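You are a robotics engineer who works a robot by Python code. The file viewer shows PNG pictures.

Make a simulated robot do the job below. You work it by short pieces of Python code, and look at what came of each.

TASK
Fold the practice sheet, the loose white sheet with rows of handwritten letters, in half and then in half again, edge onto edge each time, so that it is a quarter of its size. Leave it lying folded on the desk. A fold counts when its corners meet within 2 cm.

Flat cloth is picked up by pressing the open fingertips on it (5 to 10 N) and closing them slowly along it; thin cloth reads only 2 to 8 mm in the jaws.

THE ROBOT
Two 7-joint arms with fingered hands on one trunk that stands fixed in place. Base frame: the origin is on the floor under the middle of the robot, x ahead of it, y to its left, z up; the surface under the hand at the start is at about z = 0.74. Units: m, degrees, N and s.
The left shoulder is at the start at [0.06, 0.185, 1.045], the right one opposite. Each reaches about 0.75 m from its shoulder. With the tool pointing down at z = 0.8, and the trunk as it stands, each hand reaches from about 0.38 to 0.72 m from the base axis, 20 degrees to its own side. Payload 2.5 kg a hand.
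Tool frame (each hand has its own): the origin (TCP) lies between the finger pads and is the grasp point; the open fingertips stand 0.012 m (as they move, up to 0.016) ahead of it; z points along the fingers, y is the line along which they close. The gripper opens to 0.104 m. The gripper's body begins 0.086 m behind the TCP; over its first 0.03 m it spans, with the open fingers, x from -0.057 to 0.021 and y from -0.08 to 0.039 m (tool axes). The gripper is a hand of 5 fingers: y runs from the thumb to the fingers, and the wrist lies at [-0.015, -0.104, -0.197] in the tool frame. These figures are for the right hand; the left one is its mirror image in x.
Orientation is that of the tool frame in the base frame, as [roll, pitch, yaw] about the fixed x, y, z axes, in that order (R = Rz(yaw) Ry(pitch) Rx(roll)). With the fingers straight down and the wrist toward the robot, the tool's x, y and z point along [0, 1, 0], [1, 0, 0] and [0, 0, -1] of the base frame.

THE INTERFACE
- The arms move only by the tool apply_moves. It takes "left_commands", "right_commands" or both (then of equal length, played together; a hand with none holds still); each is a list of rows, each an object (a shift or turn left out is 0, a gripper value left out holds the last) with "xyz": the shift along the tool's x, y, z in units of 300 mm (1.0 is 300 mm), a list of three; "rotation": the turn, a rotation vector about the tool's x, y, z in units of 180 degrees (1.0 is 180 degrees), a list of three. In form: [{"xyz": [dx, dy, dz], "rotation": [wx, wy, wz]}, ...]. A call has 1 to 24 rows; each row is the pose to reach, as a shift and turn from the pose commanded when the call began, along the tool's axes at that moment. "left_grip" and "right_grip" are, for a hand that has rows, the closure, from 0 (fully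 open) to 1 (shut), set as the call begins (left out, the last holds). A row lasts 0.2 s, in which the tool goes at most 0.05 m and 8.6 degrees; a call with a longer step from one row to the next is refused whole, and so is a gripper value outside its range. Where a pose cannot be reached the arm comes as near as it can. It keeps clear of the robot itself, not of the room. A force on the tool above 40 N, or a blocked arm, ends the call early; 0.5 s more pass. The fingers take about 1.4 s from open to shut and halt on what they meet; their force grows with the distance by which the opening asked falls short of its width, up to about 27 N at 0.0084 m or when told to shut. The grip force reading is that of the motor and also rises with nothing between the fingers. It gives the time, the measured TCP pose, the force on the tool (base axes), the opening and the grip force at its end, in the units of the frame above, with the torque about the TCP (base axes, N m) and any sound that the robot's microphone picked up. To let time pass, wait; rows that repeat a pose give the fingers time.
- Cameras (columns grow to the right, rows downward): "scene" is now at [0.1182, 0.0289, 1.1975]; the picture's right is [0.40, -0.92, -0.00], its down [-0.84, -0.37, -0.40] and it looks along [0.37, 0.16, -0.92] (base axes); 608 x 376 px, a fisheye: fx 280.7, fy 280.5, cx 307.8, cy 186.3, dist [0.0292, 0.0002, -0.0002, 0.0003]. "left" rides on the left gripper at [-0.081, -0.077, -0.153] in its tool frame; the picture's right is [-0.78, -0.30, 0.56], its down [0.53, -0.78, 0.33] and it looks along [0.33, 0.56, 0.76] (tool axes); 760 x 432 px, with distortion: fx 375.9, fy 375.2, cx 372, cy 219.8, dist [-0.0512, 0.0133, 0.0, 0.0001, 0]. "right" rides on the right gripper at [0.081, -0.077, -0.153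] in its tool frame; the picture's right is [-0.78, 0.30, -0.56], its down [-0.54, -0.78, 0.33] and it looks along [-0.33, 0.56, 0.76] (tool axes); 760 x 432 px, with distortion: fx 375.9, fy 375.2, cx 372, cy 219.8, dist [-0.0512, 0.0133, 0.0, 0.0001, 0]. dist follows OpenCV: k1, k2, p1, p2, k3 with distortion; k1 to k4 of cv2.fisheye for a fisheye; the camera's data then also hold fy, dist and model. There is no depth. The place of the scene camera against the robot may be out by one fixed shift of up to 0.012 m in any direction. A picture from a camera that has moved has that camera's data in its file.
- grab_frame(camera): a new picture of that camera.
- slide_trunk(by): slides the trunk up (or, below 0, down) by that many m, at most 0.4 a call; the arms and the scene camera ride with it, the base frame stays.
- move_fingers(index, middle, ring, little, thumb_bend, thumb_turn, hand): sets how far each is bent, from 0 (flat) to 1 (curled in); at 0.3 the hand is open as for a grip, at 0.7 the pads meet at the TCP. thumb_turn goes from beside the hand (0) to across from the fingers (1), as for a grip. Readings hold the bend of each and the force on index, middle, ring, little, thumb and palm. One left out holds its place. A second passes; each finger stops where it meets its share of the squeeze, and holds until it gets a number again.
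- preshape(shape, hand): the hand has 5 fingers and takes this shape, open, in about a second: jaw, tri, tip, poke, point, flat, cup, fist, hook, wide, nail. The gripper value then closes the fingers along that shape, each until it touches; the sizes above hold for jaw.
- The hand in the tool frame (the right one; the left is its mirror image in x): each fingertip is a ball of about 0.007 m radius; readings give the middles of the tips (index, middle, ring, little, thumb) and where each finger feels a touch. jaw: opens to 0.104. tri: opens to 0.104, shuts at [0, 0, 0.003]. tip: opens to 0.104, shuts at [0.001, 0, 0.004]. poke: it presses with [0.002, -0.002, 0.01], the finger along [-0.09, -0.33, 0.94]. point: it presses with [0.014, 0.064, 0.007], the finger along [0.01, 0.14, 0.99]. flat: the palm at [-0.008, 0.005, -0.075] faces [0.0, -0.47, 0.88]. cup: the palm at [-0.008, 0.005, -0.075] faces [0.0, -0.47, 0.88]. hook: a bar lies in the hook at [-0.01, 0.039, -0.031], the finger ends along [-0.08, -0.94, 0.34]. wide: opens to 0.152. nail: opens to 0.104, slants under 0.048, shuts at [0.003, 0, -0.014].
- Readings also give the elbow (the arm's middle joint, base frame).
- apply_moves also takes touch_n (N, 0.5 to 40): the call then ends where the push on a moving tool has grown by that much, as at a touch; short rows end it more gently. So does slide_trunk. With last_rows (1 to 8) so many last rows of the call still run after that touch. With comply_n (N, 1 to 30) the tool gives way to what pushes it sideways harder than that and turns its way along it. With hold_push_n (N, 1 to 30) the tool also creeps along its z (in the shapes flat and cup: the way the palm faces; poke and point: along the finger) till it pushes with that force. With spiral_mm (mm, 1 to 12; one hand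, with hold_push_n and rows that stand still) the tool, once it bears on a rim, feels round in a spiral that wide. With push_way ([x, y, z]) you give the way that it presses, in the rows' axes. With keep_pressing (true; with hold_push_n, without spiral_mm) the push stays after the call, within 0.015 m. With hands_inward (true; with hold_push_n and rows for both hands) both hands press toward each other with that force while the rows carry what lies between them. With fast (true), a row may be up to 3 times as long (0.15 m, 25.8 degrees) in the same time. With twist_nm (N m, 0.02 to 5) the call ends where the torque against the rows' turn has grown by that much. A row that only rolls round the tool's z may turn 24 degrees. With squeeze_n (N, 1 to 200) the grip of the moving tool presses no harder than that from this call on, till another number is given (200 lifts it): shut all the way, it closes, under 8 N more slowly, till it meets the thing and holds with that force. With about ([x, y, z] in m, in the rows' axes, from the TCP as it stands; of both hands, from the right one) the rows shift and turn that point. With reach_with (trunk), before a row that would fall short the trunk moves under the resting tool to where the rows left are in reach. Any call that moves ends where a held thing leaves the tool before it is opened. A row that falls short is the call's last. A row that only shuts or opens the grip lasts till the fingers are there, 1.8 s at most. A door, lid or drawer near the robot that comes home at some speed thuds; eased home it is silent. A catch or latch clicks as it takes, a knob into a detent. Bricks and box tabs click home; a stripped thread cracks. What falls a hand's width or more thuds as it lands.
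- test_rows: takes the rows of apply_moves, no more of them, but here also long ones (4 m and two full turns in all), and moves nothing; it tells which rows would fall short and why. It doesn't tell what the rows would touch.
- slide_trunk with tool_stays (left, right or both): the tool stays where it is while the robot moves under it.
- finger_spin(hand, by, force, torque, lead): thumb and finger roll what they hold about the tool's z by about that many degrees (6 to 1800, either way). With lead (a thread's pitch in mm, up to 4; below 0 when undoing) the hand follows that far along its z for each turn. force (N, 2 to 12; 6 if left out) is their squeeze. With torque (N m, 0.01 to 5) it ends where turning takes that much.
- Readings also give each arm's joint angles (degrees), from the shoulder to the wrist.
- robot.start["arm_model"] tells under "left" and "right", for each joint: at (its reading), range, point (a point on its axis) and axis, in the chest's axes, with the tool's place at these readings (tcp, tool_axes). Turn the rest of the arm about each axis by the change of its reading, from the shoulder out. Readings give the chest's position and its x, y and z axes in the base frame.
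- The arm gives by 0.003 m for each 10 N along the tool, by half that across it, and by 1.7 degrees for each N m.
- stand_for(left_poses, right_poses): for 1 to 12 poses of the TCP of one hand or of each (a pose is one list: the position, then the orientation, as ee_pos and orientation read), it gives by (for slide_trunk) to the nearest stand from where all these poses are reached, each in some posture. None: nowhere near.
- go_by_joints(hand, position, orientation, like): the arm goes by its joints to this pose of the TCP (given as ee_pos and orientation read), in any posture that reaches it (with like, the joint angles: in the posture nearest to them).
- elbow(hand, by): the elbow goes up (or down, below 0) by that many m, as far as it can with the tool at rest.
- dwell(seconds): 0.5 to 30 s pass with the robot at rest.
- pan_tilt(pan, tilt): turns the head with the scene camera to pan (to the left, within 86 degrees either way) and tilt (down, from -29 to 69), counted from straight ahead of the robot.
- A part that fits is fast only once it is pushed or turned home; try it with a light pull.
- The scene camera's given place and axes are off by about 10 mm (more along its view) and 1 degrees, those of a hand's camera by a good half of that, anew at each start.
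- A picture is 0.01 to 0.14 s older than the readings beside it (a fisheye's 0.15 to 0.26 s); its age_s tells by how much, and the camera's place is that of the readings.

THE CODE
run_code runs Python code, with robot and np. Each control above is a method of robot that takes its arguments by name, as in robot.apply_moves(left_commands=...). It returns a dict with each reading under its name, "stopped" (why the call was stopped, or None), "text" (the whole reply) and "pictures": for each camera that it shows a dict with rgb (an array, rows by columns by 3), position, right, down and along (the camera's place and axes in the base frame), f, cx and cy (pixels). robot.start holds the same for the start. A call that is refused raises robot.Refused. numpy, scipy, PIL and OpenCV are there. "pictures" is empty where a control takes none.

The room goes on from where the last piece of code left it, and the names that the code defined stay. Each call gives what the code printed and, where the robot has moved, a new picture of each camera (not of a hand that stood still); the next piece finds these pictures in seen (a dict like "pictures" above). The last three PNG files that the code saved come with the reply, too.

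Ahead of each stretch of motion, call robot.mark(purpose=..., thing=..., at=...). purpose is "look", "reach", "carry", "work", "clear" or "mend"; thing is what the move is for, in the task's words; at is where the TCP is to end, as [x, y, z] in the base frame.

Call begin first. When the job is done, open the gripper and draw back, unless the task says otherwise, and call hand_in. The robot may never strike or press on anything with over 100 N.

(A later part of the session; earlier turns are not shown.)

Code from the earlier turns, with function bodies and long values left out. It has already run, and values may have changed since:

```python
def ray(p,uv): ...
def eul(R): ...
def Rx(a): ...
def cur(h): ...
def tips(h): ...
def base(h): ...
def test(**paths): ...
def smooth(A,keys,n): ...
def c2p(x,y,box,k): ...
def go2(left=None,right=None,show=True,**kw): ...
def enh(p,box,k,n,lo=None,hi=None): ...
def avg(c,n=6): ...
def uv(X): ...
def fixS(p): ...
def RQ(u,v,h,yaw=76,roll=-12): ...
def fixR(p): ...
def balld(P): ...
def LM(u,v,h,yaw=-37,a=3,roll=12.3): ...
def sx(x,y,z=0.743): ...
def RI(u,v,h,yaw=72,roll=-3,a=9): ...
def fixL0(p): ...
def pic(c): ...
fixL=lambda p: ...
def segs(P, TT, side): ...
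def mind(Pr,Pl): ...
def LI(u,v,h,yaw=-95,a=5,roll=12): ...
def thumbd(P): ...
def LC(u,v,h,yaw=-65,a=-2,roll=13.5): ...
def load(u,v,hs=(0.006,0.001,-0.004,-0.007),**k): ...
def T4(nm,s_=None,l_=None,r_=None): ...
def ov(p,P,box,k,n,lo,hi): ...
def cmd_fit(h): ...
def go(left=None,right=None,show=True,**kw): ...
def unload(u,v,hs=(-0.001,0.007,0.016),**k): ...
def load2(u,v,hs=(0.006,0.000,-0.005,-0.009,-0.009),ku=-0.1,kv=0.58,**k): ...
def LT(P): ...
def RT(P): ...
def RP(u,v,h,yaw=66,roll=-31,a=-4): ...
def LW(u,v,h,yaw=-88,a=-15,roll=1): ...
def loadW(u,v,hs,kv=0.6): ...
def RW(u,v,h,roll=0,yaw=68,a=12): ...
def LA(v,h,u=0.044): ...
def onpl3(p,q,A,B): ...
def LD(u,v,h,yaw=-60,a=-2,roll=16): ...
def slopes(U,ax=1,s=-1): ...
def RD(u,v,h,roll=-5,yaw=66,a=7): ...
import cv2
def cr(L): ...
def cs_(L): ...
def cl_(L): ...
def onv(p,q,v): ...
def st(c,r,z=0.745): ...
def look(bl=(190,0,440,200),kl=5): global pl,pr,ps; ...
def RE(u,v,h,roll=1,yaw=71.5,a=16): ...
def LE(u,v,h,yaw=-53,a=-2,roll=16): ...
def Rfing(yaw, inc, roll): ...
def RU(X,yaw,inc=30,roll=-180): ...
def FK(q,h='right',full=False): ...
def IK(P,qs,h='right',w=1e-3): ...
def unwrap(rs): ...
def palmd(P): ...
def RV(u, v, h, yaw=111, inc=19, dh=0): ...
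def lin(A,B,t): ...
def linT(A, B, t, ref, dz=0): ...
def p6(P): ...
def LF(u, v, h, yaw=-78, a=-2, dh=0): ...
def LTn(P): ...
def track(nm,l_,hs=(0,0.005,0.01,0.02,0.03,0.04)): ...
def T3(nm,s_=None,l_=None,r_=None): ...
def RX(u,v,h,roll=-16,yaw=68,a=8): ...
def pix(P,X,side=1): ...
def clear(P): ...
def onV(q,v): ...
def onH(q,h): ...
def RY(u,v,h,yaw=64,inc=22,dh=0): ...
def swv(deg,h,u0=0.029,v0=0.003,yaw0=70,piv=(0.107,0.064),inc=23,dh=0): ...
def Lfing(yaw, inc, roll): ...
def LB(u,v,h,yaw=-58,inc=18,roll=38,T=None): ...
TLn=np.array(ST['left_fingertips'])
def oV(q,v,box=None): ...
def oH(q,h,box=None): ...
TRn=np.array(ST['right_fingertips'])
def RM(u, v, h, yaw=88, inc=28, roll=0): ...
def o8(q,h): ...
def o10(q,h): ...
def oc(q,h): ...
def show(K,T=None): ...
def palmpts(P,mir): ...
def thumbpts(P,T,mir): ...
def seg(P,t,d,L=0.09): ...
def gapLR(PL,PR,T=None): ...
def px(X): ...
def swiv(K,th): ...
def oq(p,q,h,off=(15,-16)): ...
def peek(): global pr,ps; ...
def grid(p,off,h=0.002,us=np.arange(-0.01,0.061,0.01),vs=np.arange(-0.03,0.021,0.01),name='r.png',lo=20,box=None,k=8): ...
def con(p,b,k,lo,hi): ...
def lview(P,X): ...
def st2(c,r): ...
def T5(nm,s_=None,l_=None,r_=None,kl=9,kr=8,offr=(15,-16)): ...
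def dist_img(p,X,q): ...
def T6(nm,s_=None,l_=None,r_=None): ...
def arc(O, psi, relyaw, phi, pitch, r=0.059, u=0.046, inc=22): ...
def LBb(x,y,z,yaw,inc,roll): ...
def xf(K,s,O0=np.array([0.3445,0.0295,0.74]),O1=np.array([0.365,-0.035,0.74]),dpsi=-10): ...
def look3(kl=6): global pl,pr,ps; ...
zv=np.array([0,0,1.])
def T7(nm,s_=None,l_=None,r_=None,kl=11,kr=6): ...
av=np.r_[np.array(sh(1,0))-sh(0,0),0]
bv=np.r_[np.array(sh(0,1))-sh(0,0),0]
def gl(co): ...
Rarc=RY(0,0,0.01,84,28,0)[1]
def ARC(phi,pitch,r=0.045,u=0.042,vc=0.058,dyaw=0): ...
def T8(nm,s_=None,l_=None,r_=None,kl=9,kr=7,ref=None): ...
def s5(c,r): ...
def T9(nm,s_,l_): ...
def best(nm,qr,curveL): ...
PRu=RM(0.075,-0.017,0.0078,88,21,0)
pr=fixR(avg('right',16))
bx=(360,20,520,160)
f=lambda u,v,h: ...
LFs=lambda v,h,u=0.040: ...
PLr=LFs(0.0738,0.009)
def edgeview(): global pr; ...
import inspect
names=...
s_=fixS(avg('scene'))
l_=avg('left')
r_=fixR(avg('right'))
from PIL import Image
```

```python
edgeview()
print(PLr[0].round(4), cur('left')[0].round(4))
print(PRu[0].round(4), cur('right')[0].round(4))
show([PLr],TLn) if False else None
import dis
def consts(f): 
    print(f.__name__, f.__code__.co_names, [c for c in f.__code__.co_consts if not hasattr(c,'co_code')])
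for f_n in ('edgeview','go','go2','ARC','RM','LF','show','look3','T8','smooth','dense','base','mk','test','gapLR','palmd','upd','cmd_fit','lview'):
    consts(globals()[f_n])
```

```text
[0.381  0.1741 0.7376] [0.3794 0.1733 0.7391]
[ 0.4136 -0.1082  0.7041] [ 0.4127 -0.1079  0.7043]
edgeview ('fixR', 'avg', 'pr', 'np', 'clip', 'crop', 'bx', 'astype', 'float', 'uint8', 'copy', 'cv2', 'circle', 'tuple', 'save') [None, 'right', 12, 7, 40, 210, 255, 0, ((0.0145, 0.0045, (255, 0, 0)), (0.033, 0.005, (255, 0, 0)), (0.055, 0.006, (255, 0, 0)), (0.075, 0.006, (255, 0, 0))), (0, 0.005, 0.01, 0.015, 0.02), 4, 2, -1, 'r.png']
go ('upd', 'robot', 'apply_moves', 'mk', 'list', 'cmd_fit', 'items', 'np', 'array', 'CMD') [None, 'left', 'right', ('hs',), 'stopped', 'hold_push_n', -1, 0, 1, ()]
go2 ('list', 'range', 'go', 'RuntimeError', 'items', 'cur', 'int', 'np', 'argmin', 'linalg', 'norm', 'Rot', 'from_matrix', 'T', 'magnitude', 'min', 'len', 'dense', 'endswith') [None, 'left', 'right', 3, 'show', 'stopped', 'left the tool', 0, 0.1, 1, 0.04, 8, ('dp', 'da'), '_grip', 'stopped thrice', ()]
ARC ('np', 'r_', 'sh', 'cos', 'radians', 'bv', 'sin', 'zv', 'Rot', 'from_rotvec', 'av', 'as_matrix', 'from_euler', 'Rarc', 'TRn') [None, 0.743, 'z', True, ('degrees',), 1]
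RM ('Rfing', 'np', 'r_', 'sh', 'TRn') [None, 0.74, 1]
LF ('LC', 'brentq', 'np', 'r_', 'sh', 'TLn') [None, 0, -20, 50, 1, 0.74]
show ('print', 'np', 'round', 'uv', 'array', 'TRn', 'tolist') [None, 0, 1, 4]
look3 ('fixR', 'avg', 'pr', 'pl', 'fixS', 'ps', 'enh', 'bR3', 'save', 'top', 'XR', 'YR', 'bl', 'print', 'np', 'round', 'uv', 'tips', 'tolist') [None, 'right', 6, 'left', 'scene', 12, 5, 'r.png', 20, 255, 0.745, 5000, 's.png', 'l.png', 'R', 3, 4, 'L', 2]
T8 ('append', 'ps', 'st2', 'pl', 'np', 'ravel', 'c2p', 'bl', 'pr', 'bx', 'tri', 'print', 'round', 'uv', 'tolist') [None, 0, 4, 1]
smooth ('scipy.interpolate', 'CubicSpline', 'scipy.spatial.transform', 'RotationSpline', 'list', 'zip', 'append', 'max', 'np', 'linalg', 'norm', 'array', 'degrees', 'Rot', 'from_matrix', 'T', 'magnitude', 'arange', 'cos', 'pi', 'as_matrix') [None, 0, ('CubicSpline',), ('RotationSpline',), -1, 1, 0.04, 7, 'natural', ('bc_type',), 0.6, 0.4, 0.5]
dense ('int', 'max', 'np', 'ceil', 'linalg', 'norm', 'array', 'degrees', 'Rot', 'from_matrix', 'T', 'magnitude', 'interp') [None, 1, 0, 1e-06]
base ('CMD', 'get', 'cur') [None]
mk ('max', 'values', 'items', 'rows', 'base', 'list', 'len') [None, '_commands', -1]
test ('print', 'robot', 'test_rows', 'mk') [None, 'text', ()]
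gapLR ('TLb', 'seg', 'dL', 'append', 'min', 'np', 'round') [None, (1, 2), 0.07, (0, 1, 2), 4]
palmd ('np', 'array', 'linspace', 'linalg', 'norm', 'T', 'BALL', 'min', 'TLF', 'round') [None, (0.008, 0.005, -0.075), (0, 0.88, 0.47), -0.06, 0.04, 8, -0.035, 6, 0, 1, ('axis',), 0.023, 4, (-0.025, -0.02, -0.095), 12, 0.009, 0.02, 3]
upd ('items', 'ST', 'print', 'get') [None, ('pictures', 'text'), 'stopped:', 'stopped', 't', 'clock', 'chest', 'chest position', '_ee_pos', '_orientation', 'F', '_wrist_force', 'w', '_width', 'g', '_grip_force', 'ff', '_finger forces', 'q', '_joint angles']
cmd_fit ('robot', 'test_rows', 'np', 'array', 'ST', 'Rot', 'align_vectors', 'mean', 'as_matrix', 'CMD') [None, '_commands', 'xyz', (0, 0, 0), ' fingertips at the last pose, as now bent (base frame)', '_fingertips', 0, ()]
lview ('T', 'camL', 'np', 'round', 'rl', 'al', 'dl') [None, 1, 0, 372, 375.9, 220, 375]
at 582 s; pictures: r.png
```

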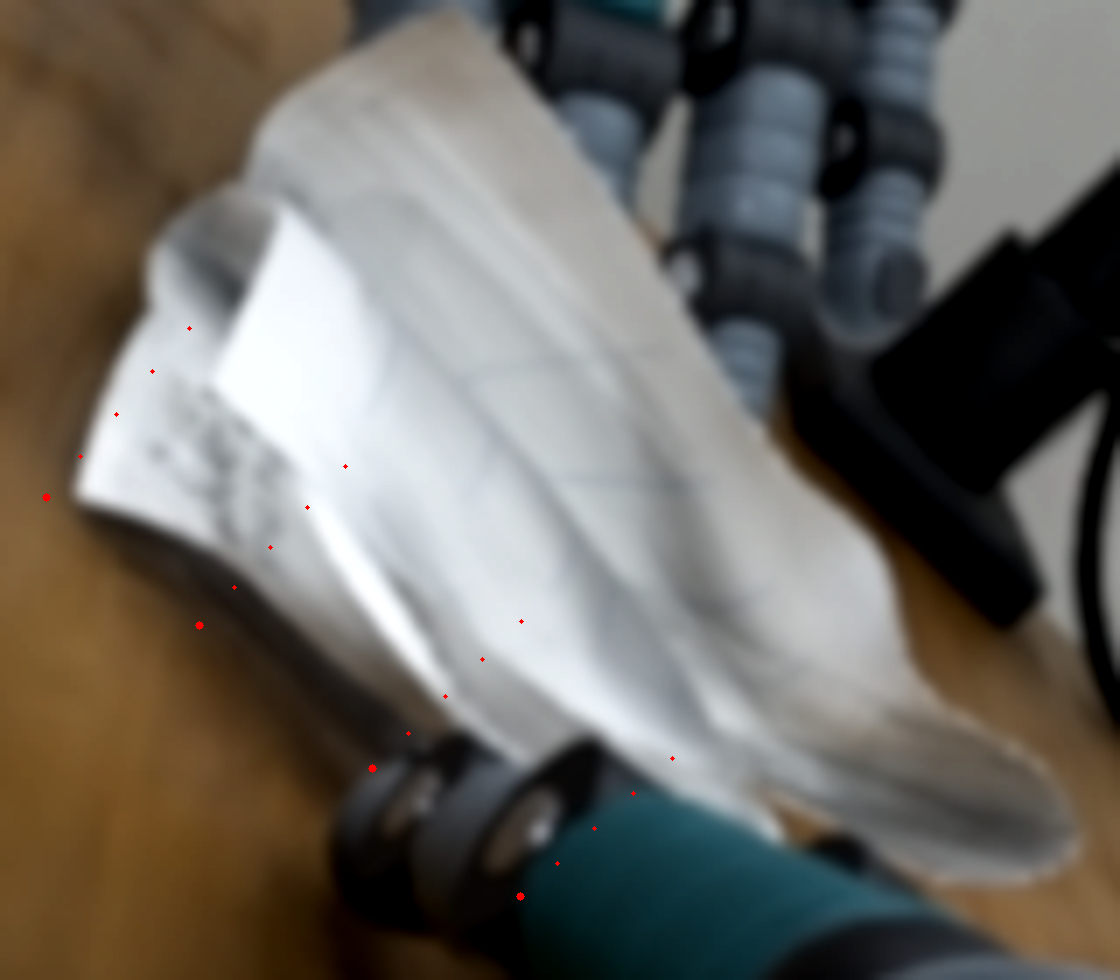

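```python
robot.mark(purpose='work',thing='practice sheet: rock the open edge up',at=list(LFs(0.0768,0.0068)[0]))
r=go2(left=[LFs(0.0752,0.008),LFs(0.0768,0.0068),LFs(0.0768,0.0068)])
print([np.round(uv(t),4) for t in tips('left')[:2]])
look3(5); edgeview()
```

```text
stopped: stopped in row 3 (left hand): the held thing left the tool; the commanded pose is now the measured one t 583.5 chest [0.0028, -0.0002, 1.0969]
left [0.3817, 0.1752, 0.7353] [-175.0, -19.3, 18.8] F [0.0, 0.3, 2.0] w 0.1674 g 0.0 ff [0.5, 0.2, 0.1, 0.0, 0.0, 0.0] q [-66.9, 140.8, 12.9, 121.1, -25.9, -22.1, 93.7]
stopped: None t 584.3 chest [0.0027, -0.0003, 1.0988]
left [0.3811, 0.1778, 0.735] [-174.9, -19.8, 18.8] F [0.0, -0.1, 0.6] w 0.167 g 0.0 ff [0.1, 0.3, 0.0, 0.0, 0.1, 0.1] q [-66.7, 143.0, 11.1, 121.0, -30.1, -23.8, 99.0]
[array([[0.0387, 0.0754, 0.0071]]), array([[0.0633, 0.0784, 0.0067]])]
R [[0.0516, -0.0286, 0.0089], [0.0719, -0.0169, 0.0072], [0.0944, -0.0253, 0.009]] L [[0.0387, 0.0754, 0.0071], [0.0633, 0.0784, 0.0067]]
at 584 s; pictures: scene, s.png, l.png, r.png
```

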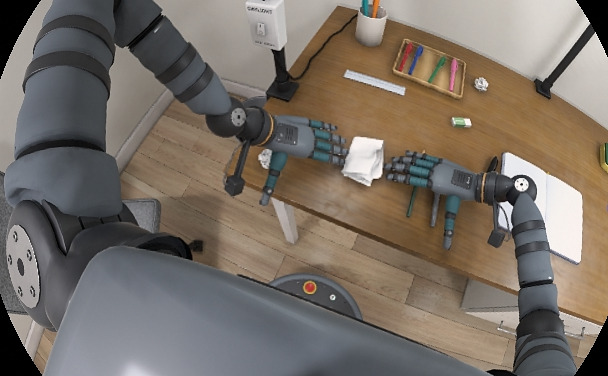

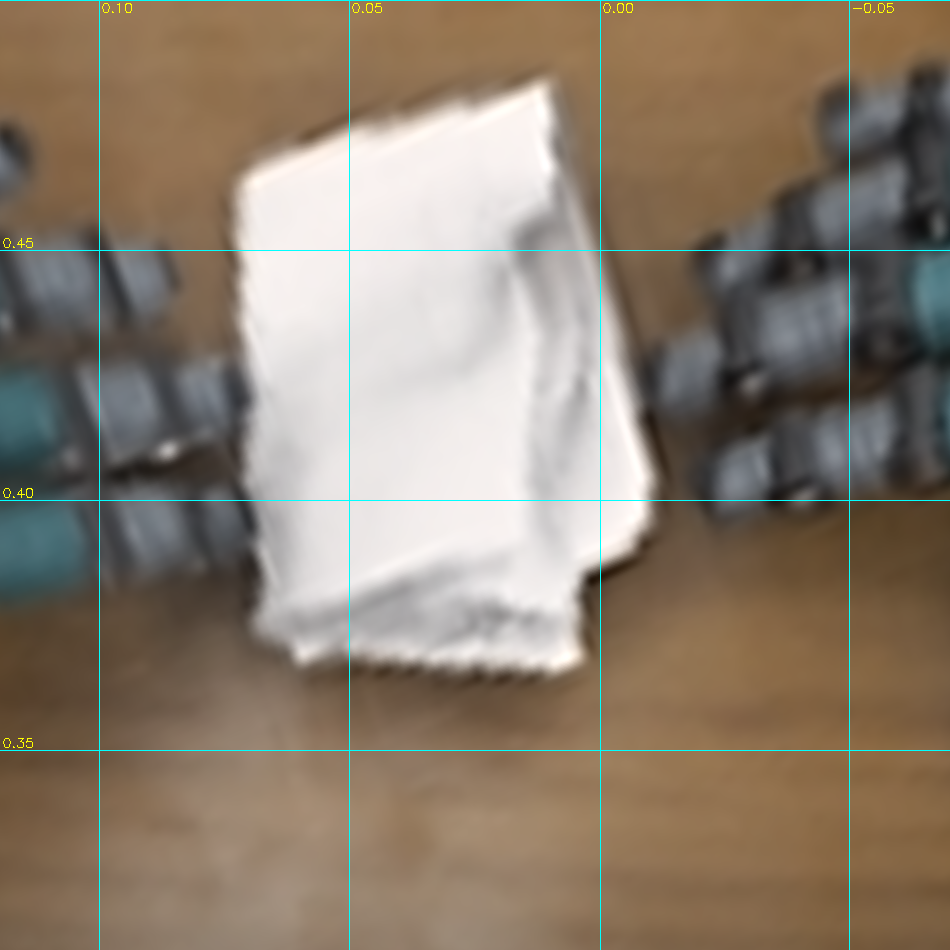

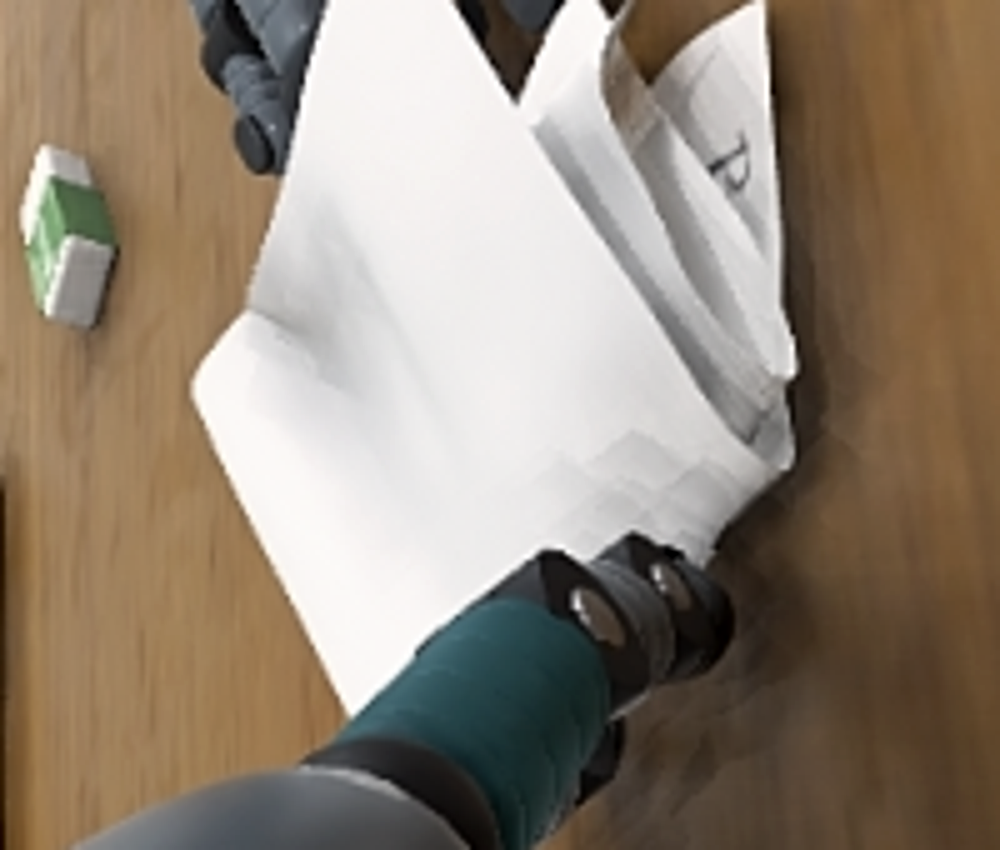

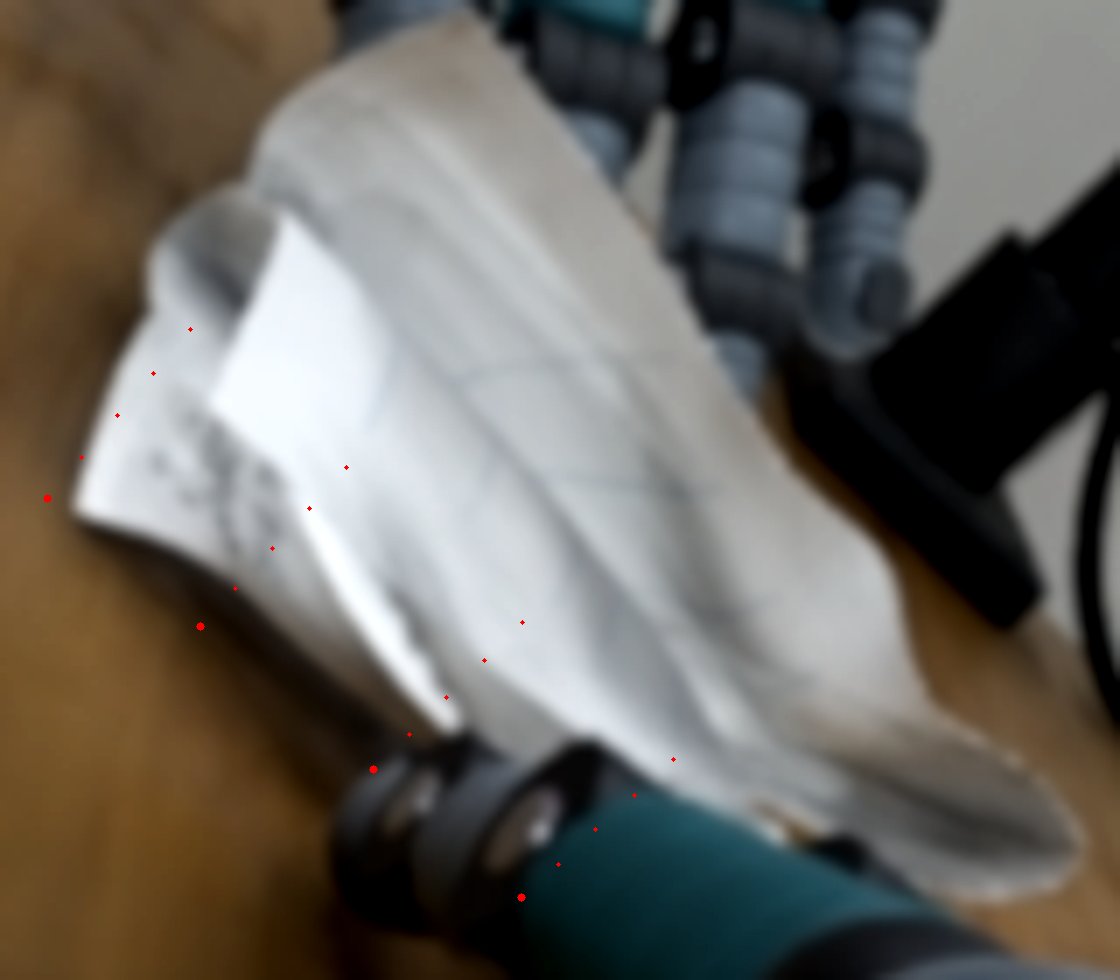

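```python
def rayV(p,q,v):
    o=np.array(p['position'],float); d=np.ravel(ray(p,q))[-3:] if not isinstance(ray(p,q),tuple) else np.ravel(ray(p,q)[1])
    a=np.ravel(uv(o)); b=np.ravel(uv(o+d))-a
    t=(v-a[1])/b[1]; return a+t*b
print(type(ray(pr,(400,100))),ray(pr,(400,100)))
def E7(x,y): return np.ravel(c2p(x,y,bx,7))
for nm,pts,v in (('LR',[(470,12),(560,110),(650,230),(740,390),(800,480),(880,550),(915,680),(1000,740),(1080,850),(1000,895),(900,885),(830,830)],0.014),
                 ('UR',[(212,405),(290,480),(400,600),(490,675),(590,735),(700,790),(780,838)],0.005),
                 ('URcrest',[(280,210),(385,340),(470,420),(600,560),(700,690),(760,770)],0.02)):
    print(nm,[rayV(pr,E7(*q),v).round(3).tolist() for q in pts])
print(np.round(uv(np.array(pr['position'])),3))
for ph,pi in ((30,0),(90,20),(125,35)):
    P=ARC(ph,pi,0.052,0.07,0.066,0); print(ph,pi,np.round(eul(P[1]),1)); show([P])
    print(np.round(uv(P[0]+P[1]@np.array([0,0.88,0.47])*0+P[0]*0),3))
print(TRn)
print(Rarc@np.array([0,0.88,0.47]))
```

```text
<class 'numpy.ndarray'> [[ 0.2401  0.9222 -0.3033]]
LR [[0.016, 0.014, 0.052], [0.027, 0.014, 0.052], [0.04, 0.014, 0.05], [0.056, 0.014, 0.046], [0.066, 0.014, 0.044], [0.076, 0.014, 0.045], [0.088, 0.014, 0.039], [0.099, 0.014, 0.04], [0.113, 0.014, 0.038], [0.112, 0.014, 0.03], [0.104, 0.014, 0.024], [0.094, 0.014, 0.023]]
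UR [[0.02, 0.005, 0.016], [0.03, 0.005, 0.016], [0.045, 0.005, 0.014], [0.056, 0.005, 0.015], [0.067, 0.005, 0.017], [0.078, 0.005, 0.02], [0.087, 0.005, 0.022]]
URcrest [[0.015, 0.02, 0.029], [0.03, 0.02, 0.027], [0.041, 0.02, 0.027], [0.06, 0.02, 0.025], [0.076, 0.02, 0.023], [0.087, 0.02, 0.021]]
[[-0.014 -0.232  0.087]]
30 0 [169.8   7.8 178.2]
Traceback (most recent call last):
  File "code434", line 13, in <module>
    P=ARC(ph,pi,0.052,0.07,0.066,0); print(ph,pi,np.round(eul(P[1]),1)); show([P])
                                                                         ~~~~^^^^^
  File "code379", line 1, in show
    def show(K,T=None): print(np.round(uv(np.array([K[0]+K[1]@t for t in (TRn if T is None else T)])),4).tolist())
                                                         ~^^^
IndexError: list index out of range
at 584 s; pictures: none, as the robot has not moved
```

```python
dfin=np.array([0,0.88,0.47])
PLc=cur('left'); d=PLc[1]@dfin; print('left finger dir',d.round(2),np.degrees(np.arcsin(-d[2])).round(1))
def AR(phi,r,inc,yaw=76,u=0.066,vc=0.066,roll=0):
    return RM(u,vc-r*np.cos(np.radians(phi)),0.003+r*np.sin(np.radians(phi)),yaw,inc,roll)
K1=RM(0.069,-0.016,0.028,80,21,0); K2=RM(0.066,0.008,0.0335,76,21,0); K3=AR(35,0.0515,21)
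KA=[AR(50,0.050,24),AR(65,0.049,29),AR(80,0.048,35),AR(95,0.047,42),AR(110,0.047,49),AR(125,0.047,55),AR(138,0.048,58)]
for K in [K1,K2,K3]+KA: show(K)
test(right=[K1,K2,K3]+KA)
```

```text
left finger dir [ 0.44 -0.73 -0.51] 30.9
[[0.0449, -0.025, 0.0296], [0.069, -0.016, 0.028], [0.0884, -0.0281, 0.0298], [0.1065, -0.0526, 0.0399], [-0.0685, -0.1609, 0.0553]]
[[0.0414, 0.0007, 0.0351], [0.066, 0.008, 0.0335], [0.0845, -0.0055, 0.0353], [0.1009, -0.0311, 0.0454], [-0.0813, -0.127, 0.0608]]
[[0.0414, 0.0165, 0.0342], [0.066, 0.0238, 0.0325], [0.0845, 0.0104, 0.0343], [0.1009, -0.0153, 0.0445], [-0.0813, -0.1112, 0.0599]]
[[0.0414, 0.0267, 0.0435], [0.066, 0.0339, 0.0413], [0.0845, 0.0205, 0.0436], [0.101, -0.0046, 0.0549], [-0.081, -0.0995, 0.077]]
[[0.0414, 0.0384, 0.0507], [0.066, 0.0453, 0.0474], [0.0845, 0.0322, 0.0505], [0.1013, 0.0081, 0.0636], [-0.0802, -0.0844, 0.0968]]
[[0.0415, 0.0511, 0.0547], [0.066, 0.0577, 0.0503], [0.0846, 0.0449, 0.0543], [0.1016, 0.0223, 0.0695], [-0.0791, -0.0662, 0.1156]]
[[0.0416, 0.0642, 0.0556], [0.066, 0.0701, 0.0498], [0.0847, 0.0579, 0.0549], [0.1021, 0.0372, 0.0723], [-0.0774, -0.0448, 0.1329]]
[[0.0418, 0.0769, 0.0542], [0.066, 0.0821, 0.0472], [0.0848, 0.0706, 0.0533], [0.1027, 0.0521, 0.0726], [-0.0752, -0.0219, 0.1467]]
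[[0.0419, 0.0886, 0.0495], [0.066, 0.093, 0.0415], [0.085, 0.0821, 0.0484], [0.1032, 0.0657, 0.0691], [-0.0731, -0.0001, 0.154]]
[[0.042, 0.0977, 0.0435], [0.066, 0.1017, 0.0351], [0.085, 0.0912, 0.0424], [0.1035, 0.0759, 0.0637], [-0.072, 0.0146, 0.1536]]
every row is in reach
right fingertips at the last pose, as now bent (base frame): [[0.401, 0.1, 0.783], [0.423, 0.103, 0.775], [0.443, 0.091, 0.783], [0.462, 0.076, 0.804], [0.283, 0.023, 0.893]]
at 584 s; pictures: scene
```

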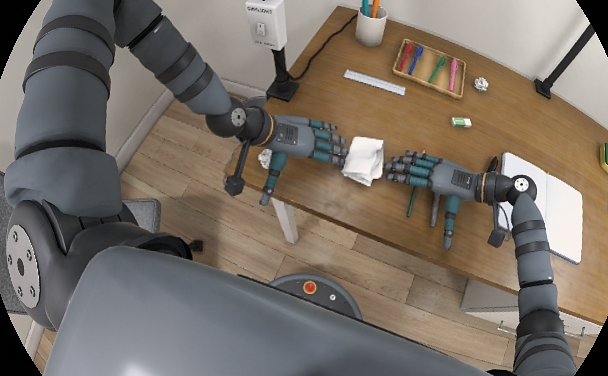

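```python
for ro in (-8,8): show(RM(0.066,0.008,0.0335,71,21,ro))
ro=[x for x in (-8,8) if uv(RM(0.066,0.008,0.0335,71,21,x)[0]+RM(0.066,0.008,0.0335,71,21,x)[1]@TRn[0])[0,2]>0.036][0]
print(ro)
K1=RM(0.069,-0.017,0.026,78,21,ro*0.6); K2=RM(0.066,0.006,0.033,71,21,ro)
robot.mark(purpose='reach',thing='practice sheet: under its top layer',at=list(K2[0]))
path=smooth(base('right'),[K1,K2],7)
test(right=path)
r=go2(right=path+[K2])
look3(5)
```

```text
[[0.0411, 0.0017, 0.0322], [0.066, 0.008, 0.0335], [0.0836, -0.006, 0.038], [0.0976, -0.0319, 0.0508], [-0.0887, -0.1208, 0.0457]]
[[0.041, 0.0041, 0.0381], [0.066, 0.008, 0.0335], [0.0825, -0.0079, 0.0326], [0.0963, -0.0359, 0.04], [-0.094, -0.1069, 0.0765]]
8
every row is in reach
right fingertips at the last pose, as now bent (base frame): [[0.396, 0.005, 0.778], [0.419, 0.007, 0.773], [0.436, -0.01, 0.772], [0.449, -0.038, 0.779], [0.255, -0.099, 0.817]]
stopped: None t 586.4 chest [0.0023, -0.0003, 1.0988]
right [0.3705, -0.0731, 0.7309] [163.2, -7.6, 158.5] F [-0.2, 0.2, -0.3] w 0.1649 g 0.0 ff [0.1, 0.0, 0.0, 0.0, 0.1, 0.1] q [11.8, 41.2, -30.7, 103.5, -96.5, 53.8, 133.2]
R [[0.0416, 0.0015, 0.0363], [0.0643, 0.0057, 0.0319], [0.0826, -0.0098, 0.0307]] L [[0.0401, 0.0736, 0.0083], [0.0643, 0.0768, 0.0071]]
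at 586 s; pictures: scene, right, r.png, s.png, l.png
```

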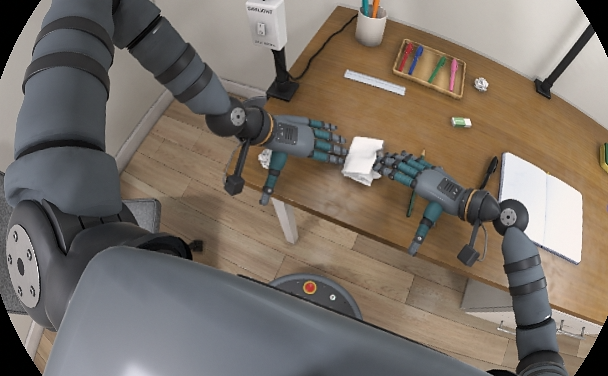

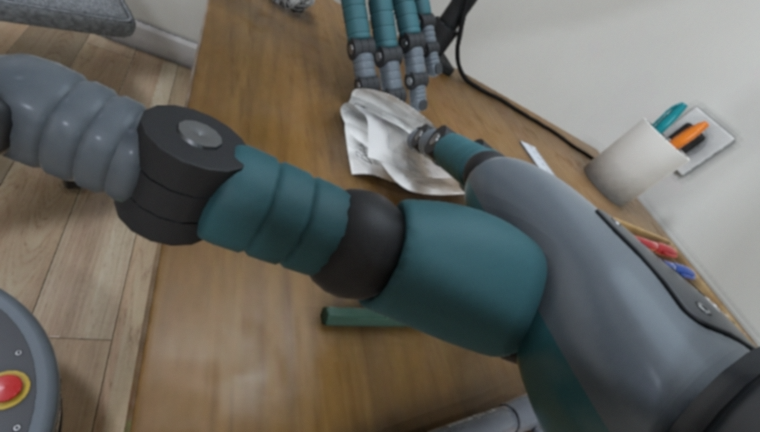

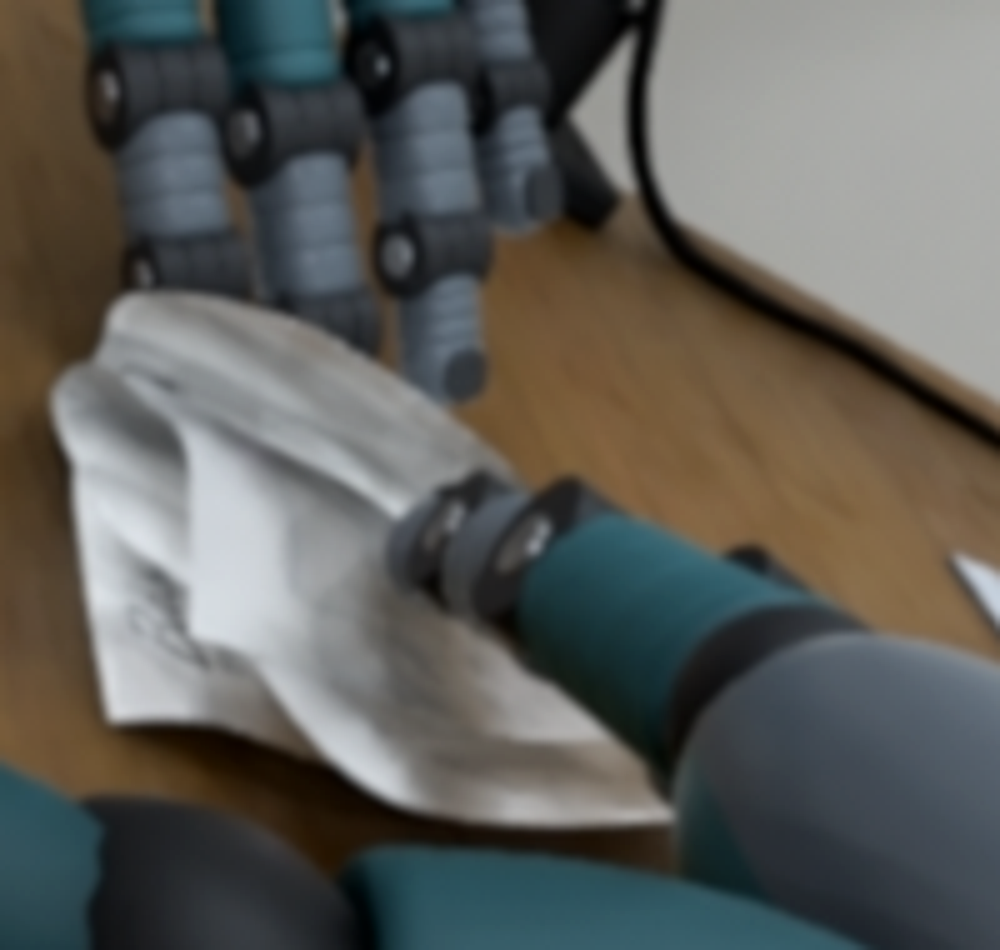

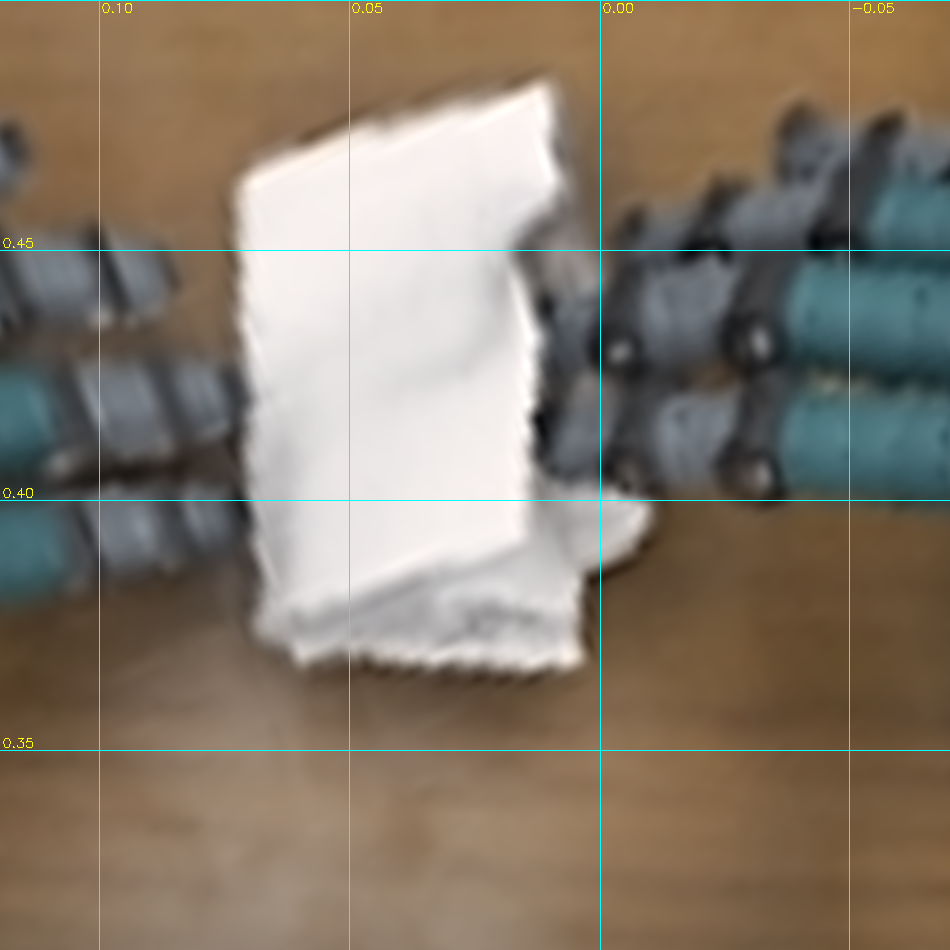

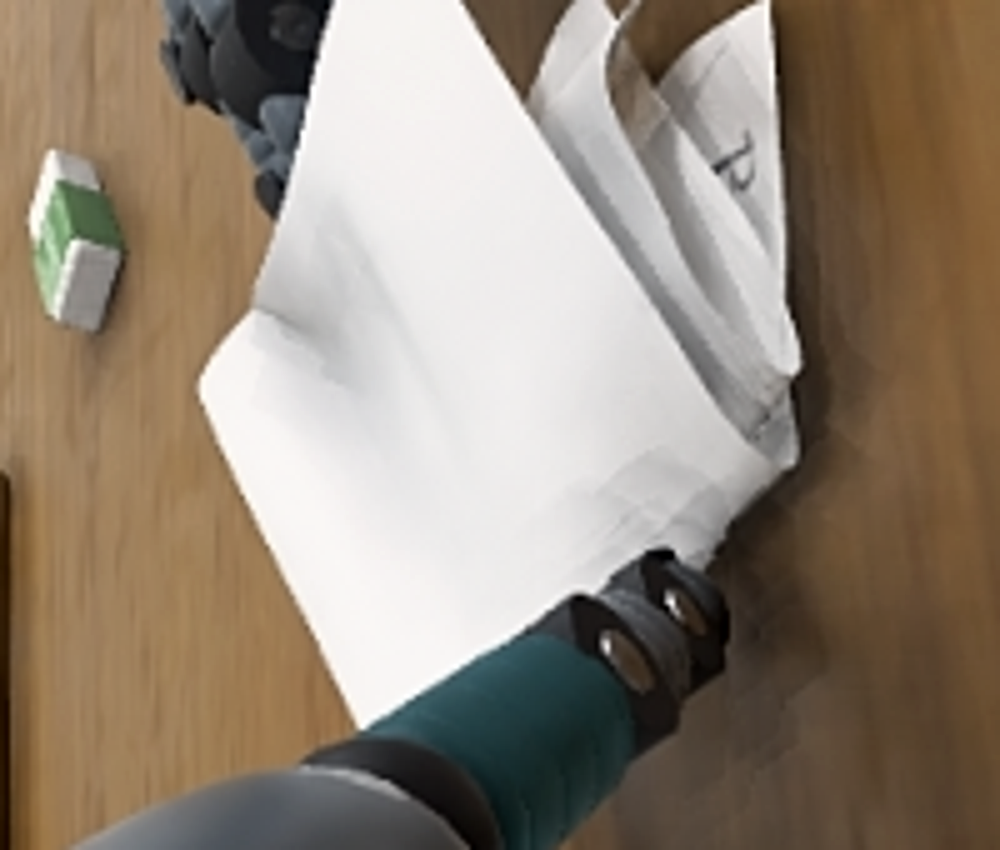

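```python
def AR(phi,r,inc,yaw=71,u=0.066,vc=0.066,roll=6):
    return RM(u,vc-r*np.cos(np.radians(phi)),0.003+r*np.sin(np.radians(phi)),yaw,inc,roll)
P=[RM(0.066,0.014,0.0318,71,21,8),RM(0.066,0.021,0.0312,71,21,8),AR(36,0.0505,21,roll=8),AR(44,0.050,22,roll=7),AR(52,0.0495,24),AR(61,0.049,27),AR(70,0.0485,31)]
robot.mark(purpose='work',thing='practice sheet: tip the packet over',at=list(P[-1][0]))
r=go2(right=P+[P[-1]])
look3(5)
```

```text
stopped: None t 588.5 chest [0.0025, -0.0001, 1.0988]
right [0.3723, -0.0345, 0.763] [172.6, -5.5, 158.5] F [-0.4, 0.1, 0.4] w 0.1649 g 0.0 ff [0.1, 0.0, 0.0, 0.0, 0.0, 0.0] q [23.1, 35.9, -38.5, 111.1, -114.4, 64.9, 156.1]
R [[0.0405, 0.047, 0.0544], [0.063, 0.0508, 0.0489], [0.0817, 0.0356, 0.05]] L [[0.04, 0.0749, 0.0071], [0.0644, 0.077, 0.0075]]
at 588 s; pictures: scene, right, r.png, s.png, l.png
```

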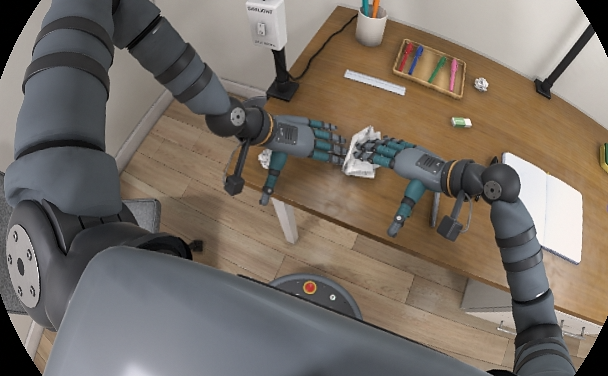

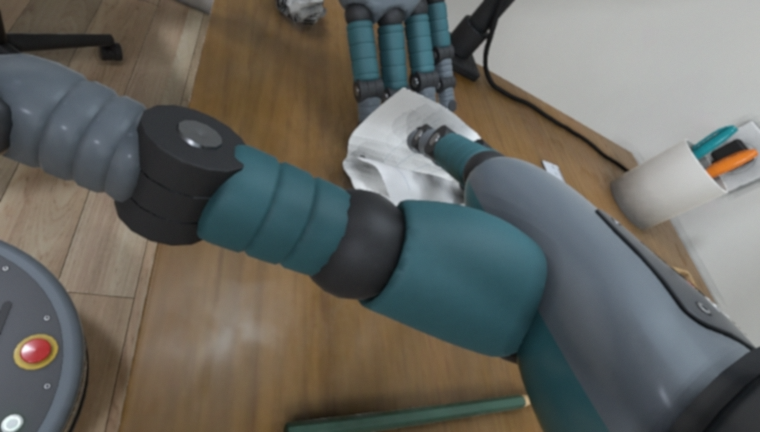

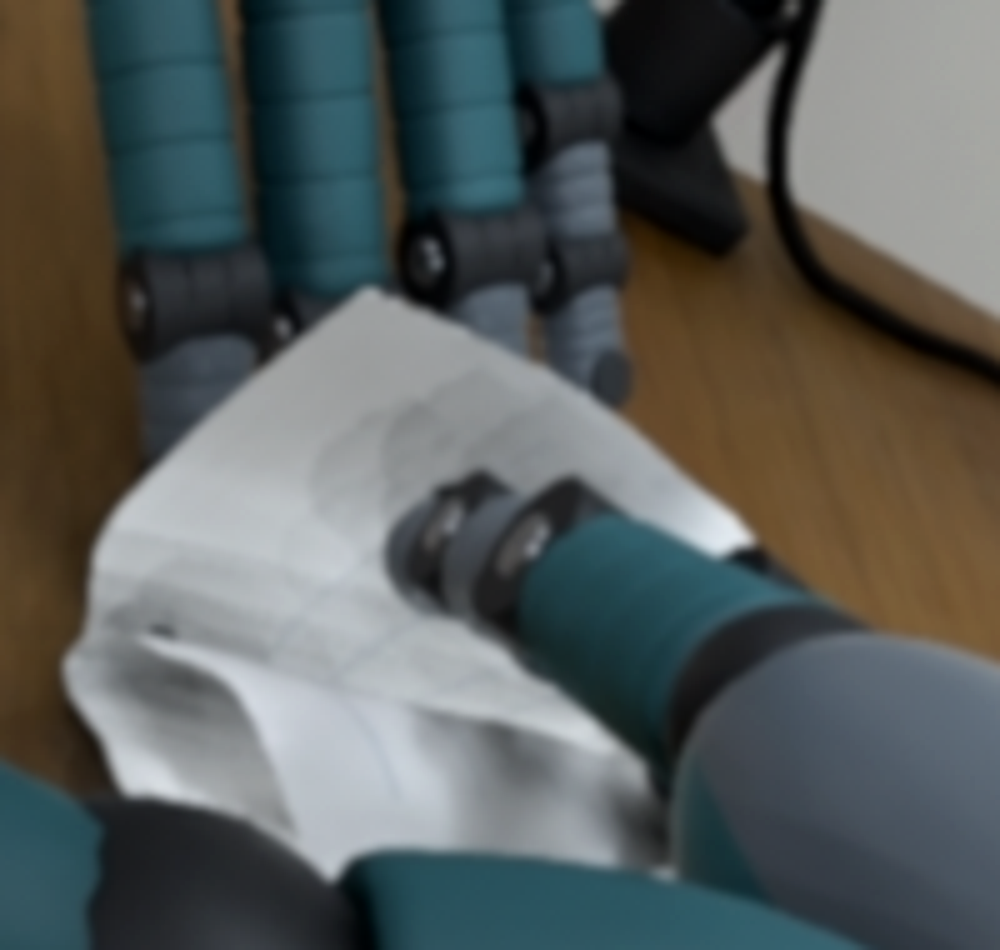

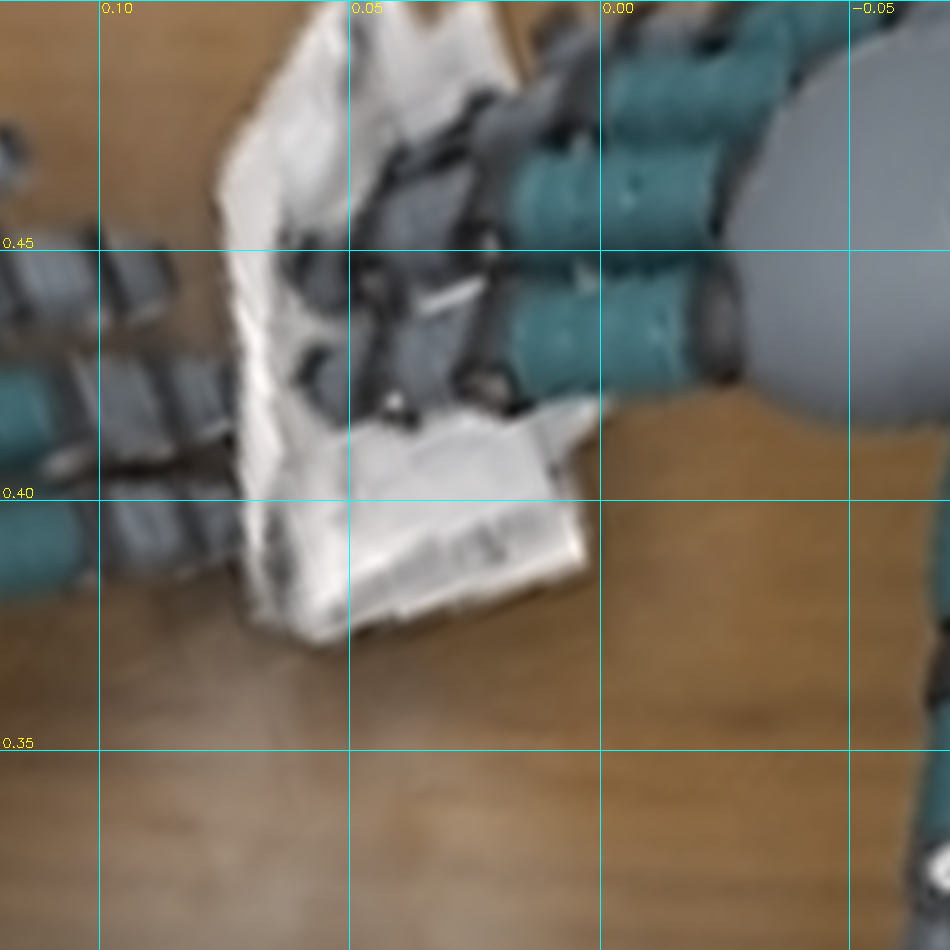

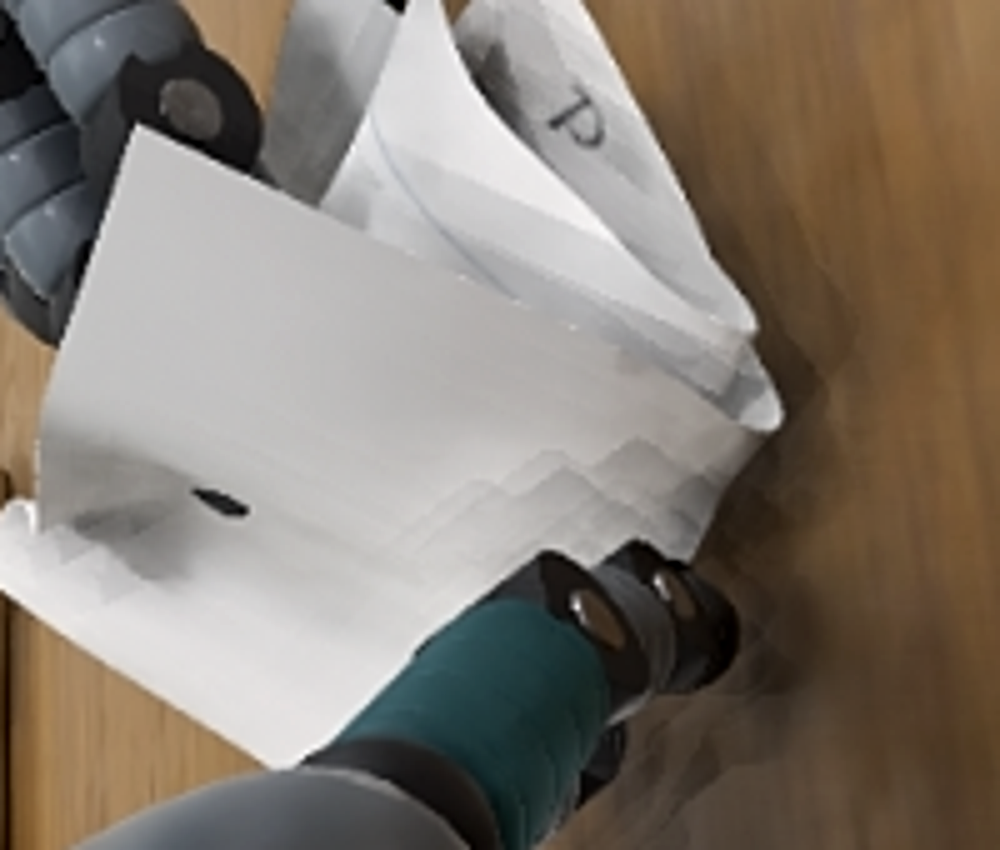

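```python
print([ (j['range']) for j in robot.start['arm_model']['right']['joints']] if 'joints' in robot.start['arm_model']['right'] else robot.start['arm_model']['right'].keys())
P=[AR(77,0.0482,37,yaw=73,roll=5),AR(85,0.048,43,yaw=75,roll=4),AR(93,0.048,49,yaw=77,roll=3),AR(101,0.048,54,yaw=79,roll=2)]
for K in P: show(K)
test(right=P)
P2=[AR(110,0.048,58,yaw=81,roll=1),AR(120,0.048,61,yaw=83,roll=0),AR(130,0.048,63,yaw=85,roll=0)]
test(right=P+P2)
```

```text
dict_keys(['at', 'range', 'point', 'axis', 'slides', 'tcp', 'tool_axes'])
[[0.0414, 0.0513, 0.0564], [0.066, 0.0552, 0.05], [0.0835, 0.0406, 0.0529], [0.0992, 0.0166, 0.0673], [-0.0855, -0.0519, 0.1289]]
[[0.0416, 0.0575, 0.0579], [0.066, 0.0618, 0.0508], [0.0841, 0.0485, 0.055], [0.1011, 0.0268, 0.0716], [-0.0798, -0.0432, 0.1424]]
[[0.0419, 0.0638, 0.0587], [0.066, 0.0685, 0.0509], [0.0848, 0.0565, 0.0563], [0.1028, 0.0376, 0.0749], [-0.0741, -0.033, 0.1546]]
[[0.0422, 0.07, 0.0584], [0.066, 0.0752, 0.0501], [0.0853, 0.0646, 0.0565], [0.1043, 0.0483, 0.0765], [-0.0689, -0.0235, 0.163]]
every row is in reach
right fingertips at the last pose, as now bent (base frame): [[0.4, 0.073, 0.798], [0.422, 0.076, 0.79], [0.442, 0.065, 0.797], [0.462, 0.048, 0.816], [0.284, -0.015, 0.903]]
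every row is in reach
right fingertips at the last pose, as now bent (base frame): [[0.402, 0.093, 0.789], [0.423, 0.098, 0.78], [0.445, 0.09, 0.788], [0.466, 0.08, 0.81], [0.298, 0.008, 0.907]]
at 588 s; pictures: scene
```

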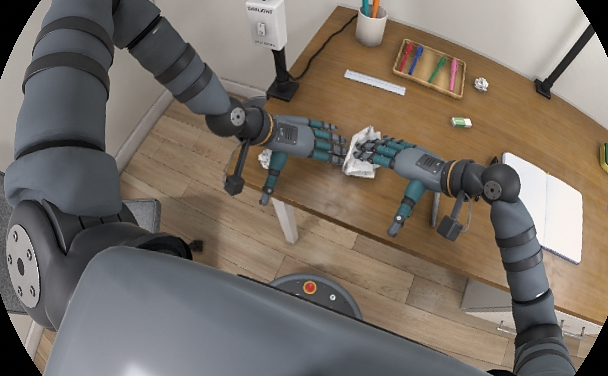

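```python
robot.mark(purpose='work',thing='practice sheet: tip the packet over',at=list(P[-1][0]))
r=go2(right=P+[P[-1]])
look3(5)
print(robot.start['arm_model']['right']['range'])
```

```text
stopped: None t 589.9 chest [0.0046, 0.0001, 1.0974]
right [0.3899, -0.0203, 0.8044] [-164.2, -1.3, 167.8] F [0.6, 0.7, -1.1] w 0.1649 g 0.0 ff [0.0, 0.1, 0.0, 0.1, 0.1, 0.0] q [48.0, 21.2, -51.8, 101.6, -119.5, 93.1, 163.2]
R [[0.041, 0.0696, 0.0582], [0.0625, 0.0747, 0.0503], [0.0836, 0.0647, 0.0561]] L [[0.04, 0.0752, 0.0071], [0.0644, 0.0773, 0.0075]]
[[-66.0, 170.0], [-23.0, 147.0], [-147.0, 147.0], [2.0, 144.0], [-164.0, 164.0], [-115.0, 115.0], [-172.0, 172.0]]
at 590 s; pictures: scene, right, r.png, s.png, l.png
```

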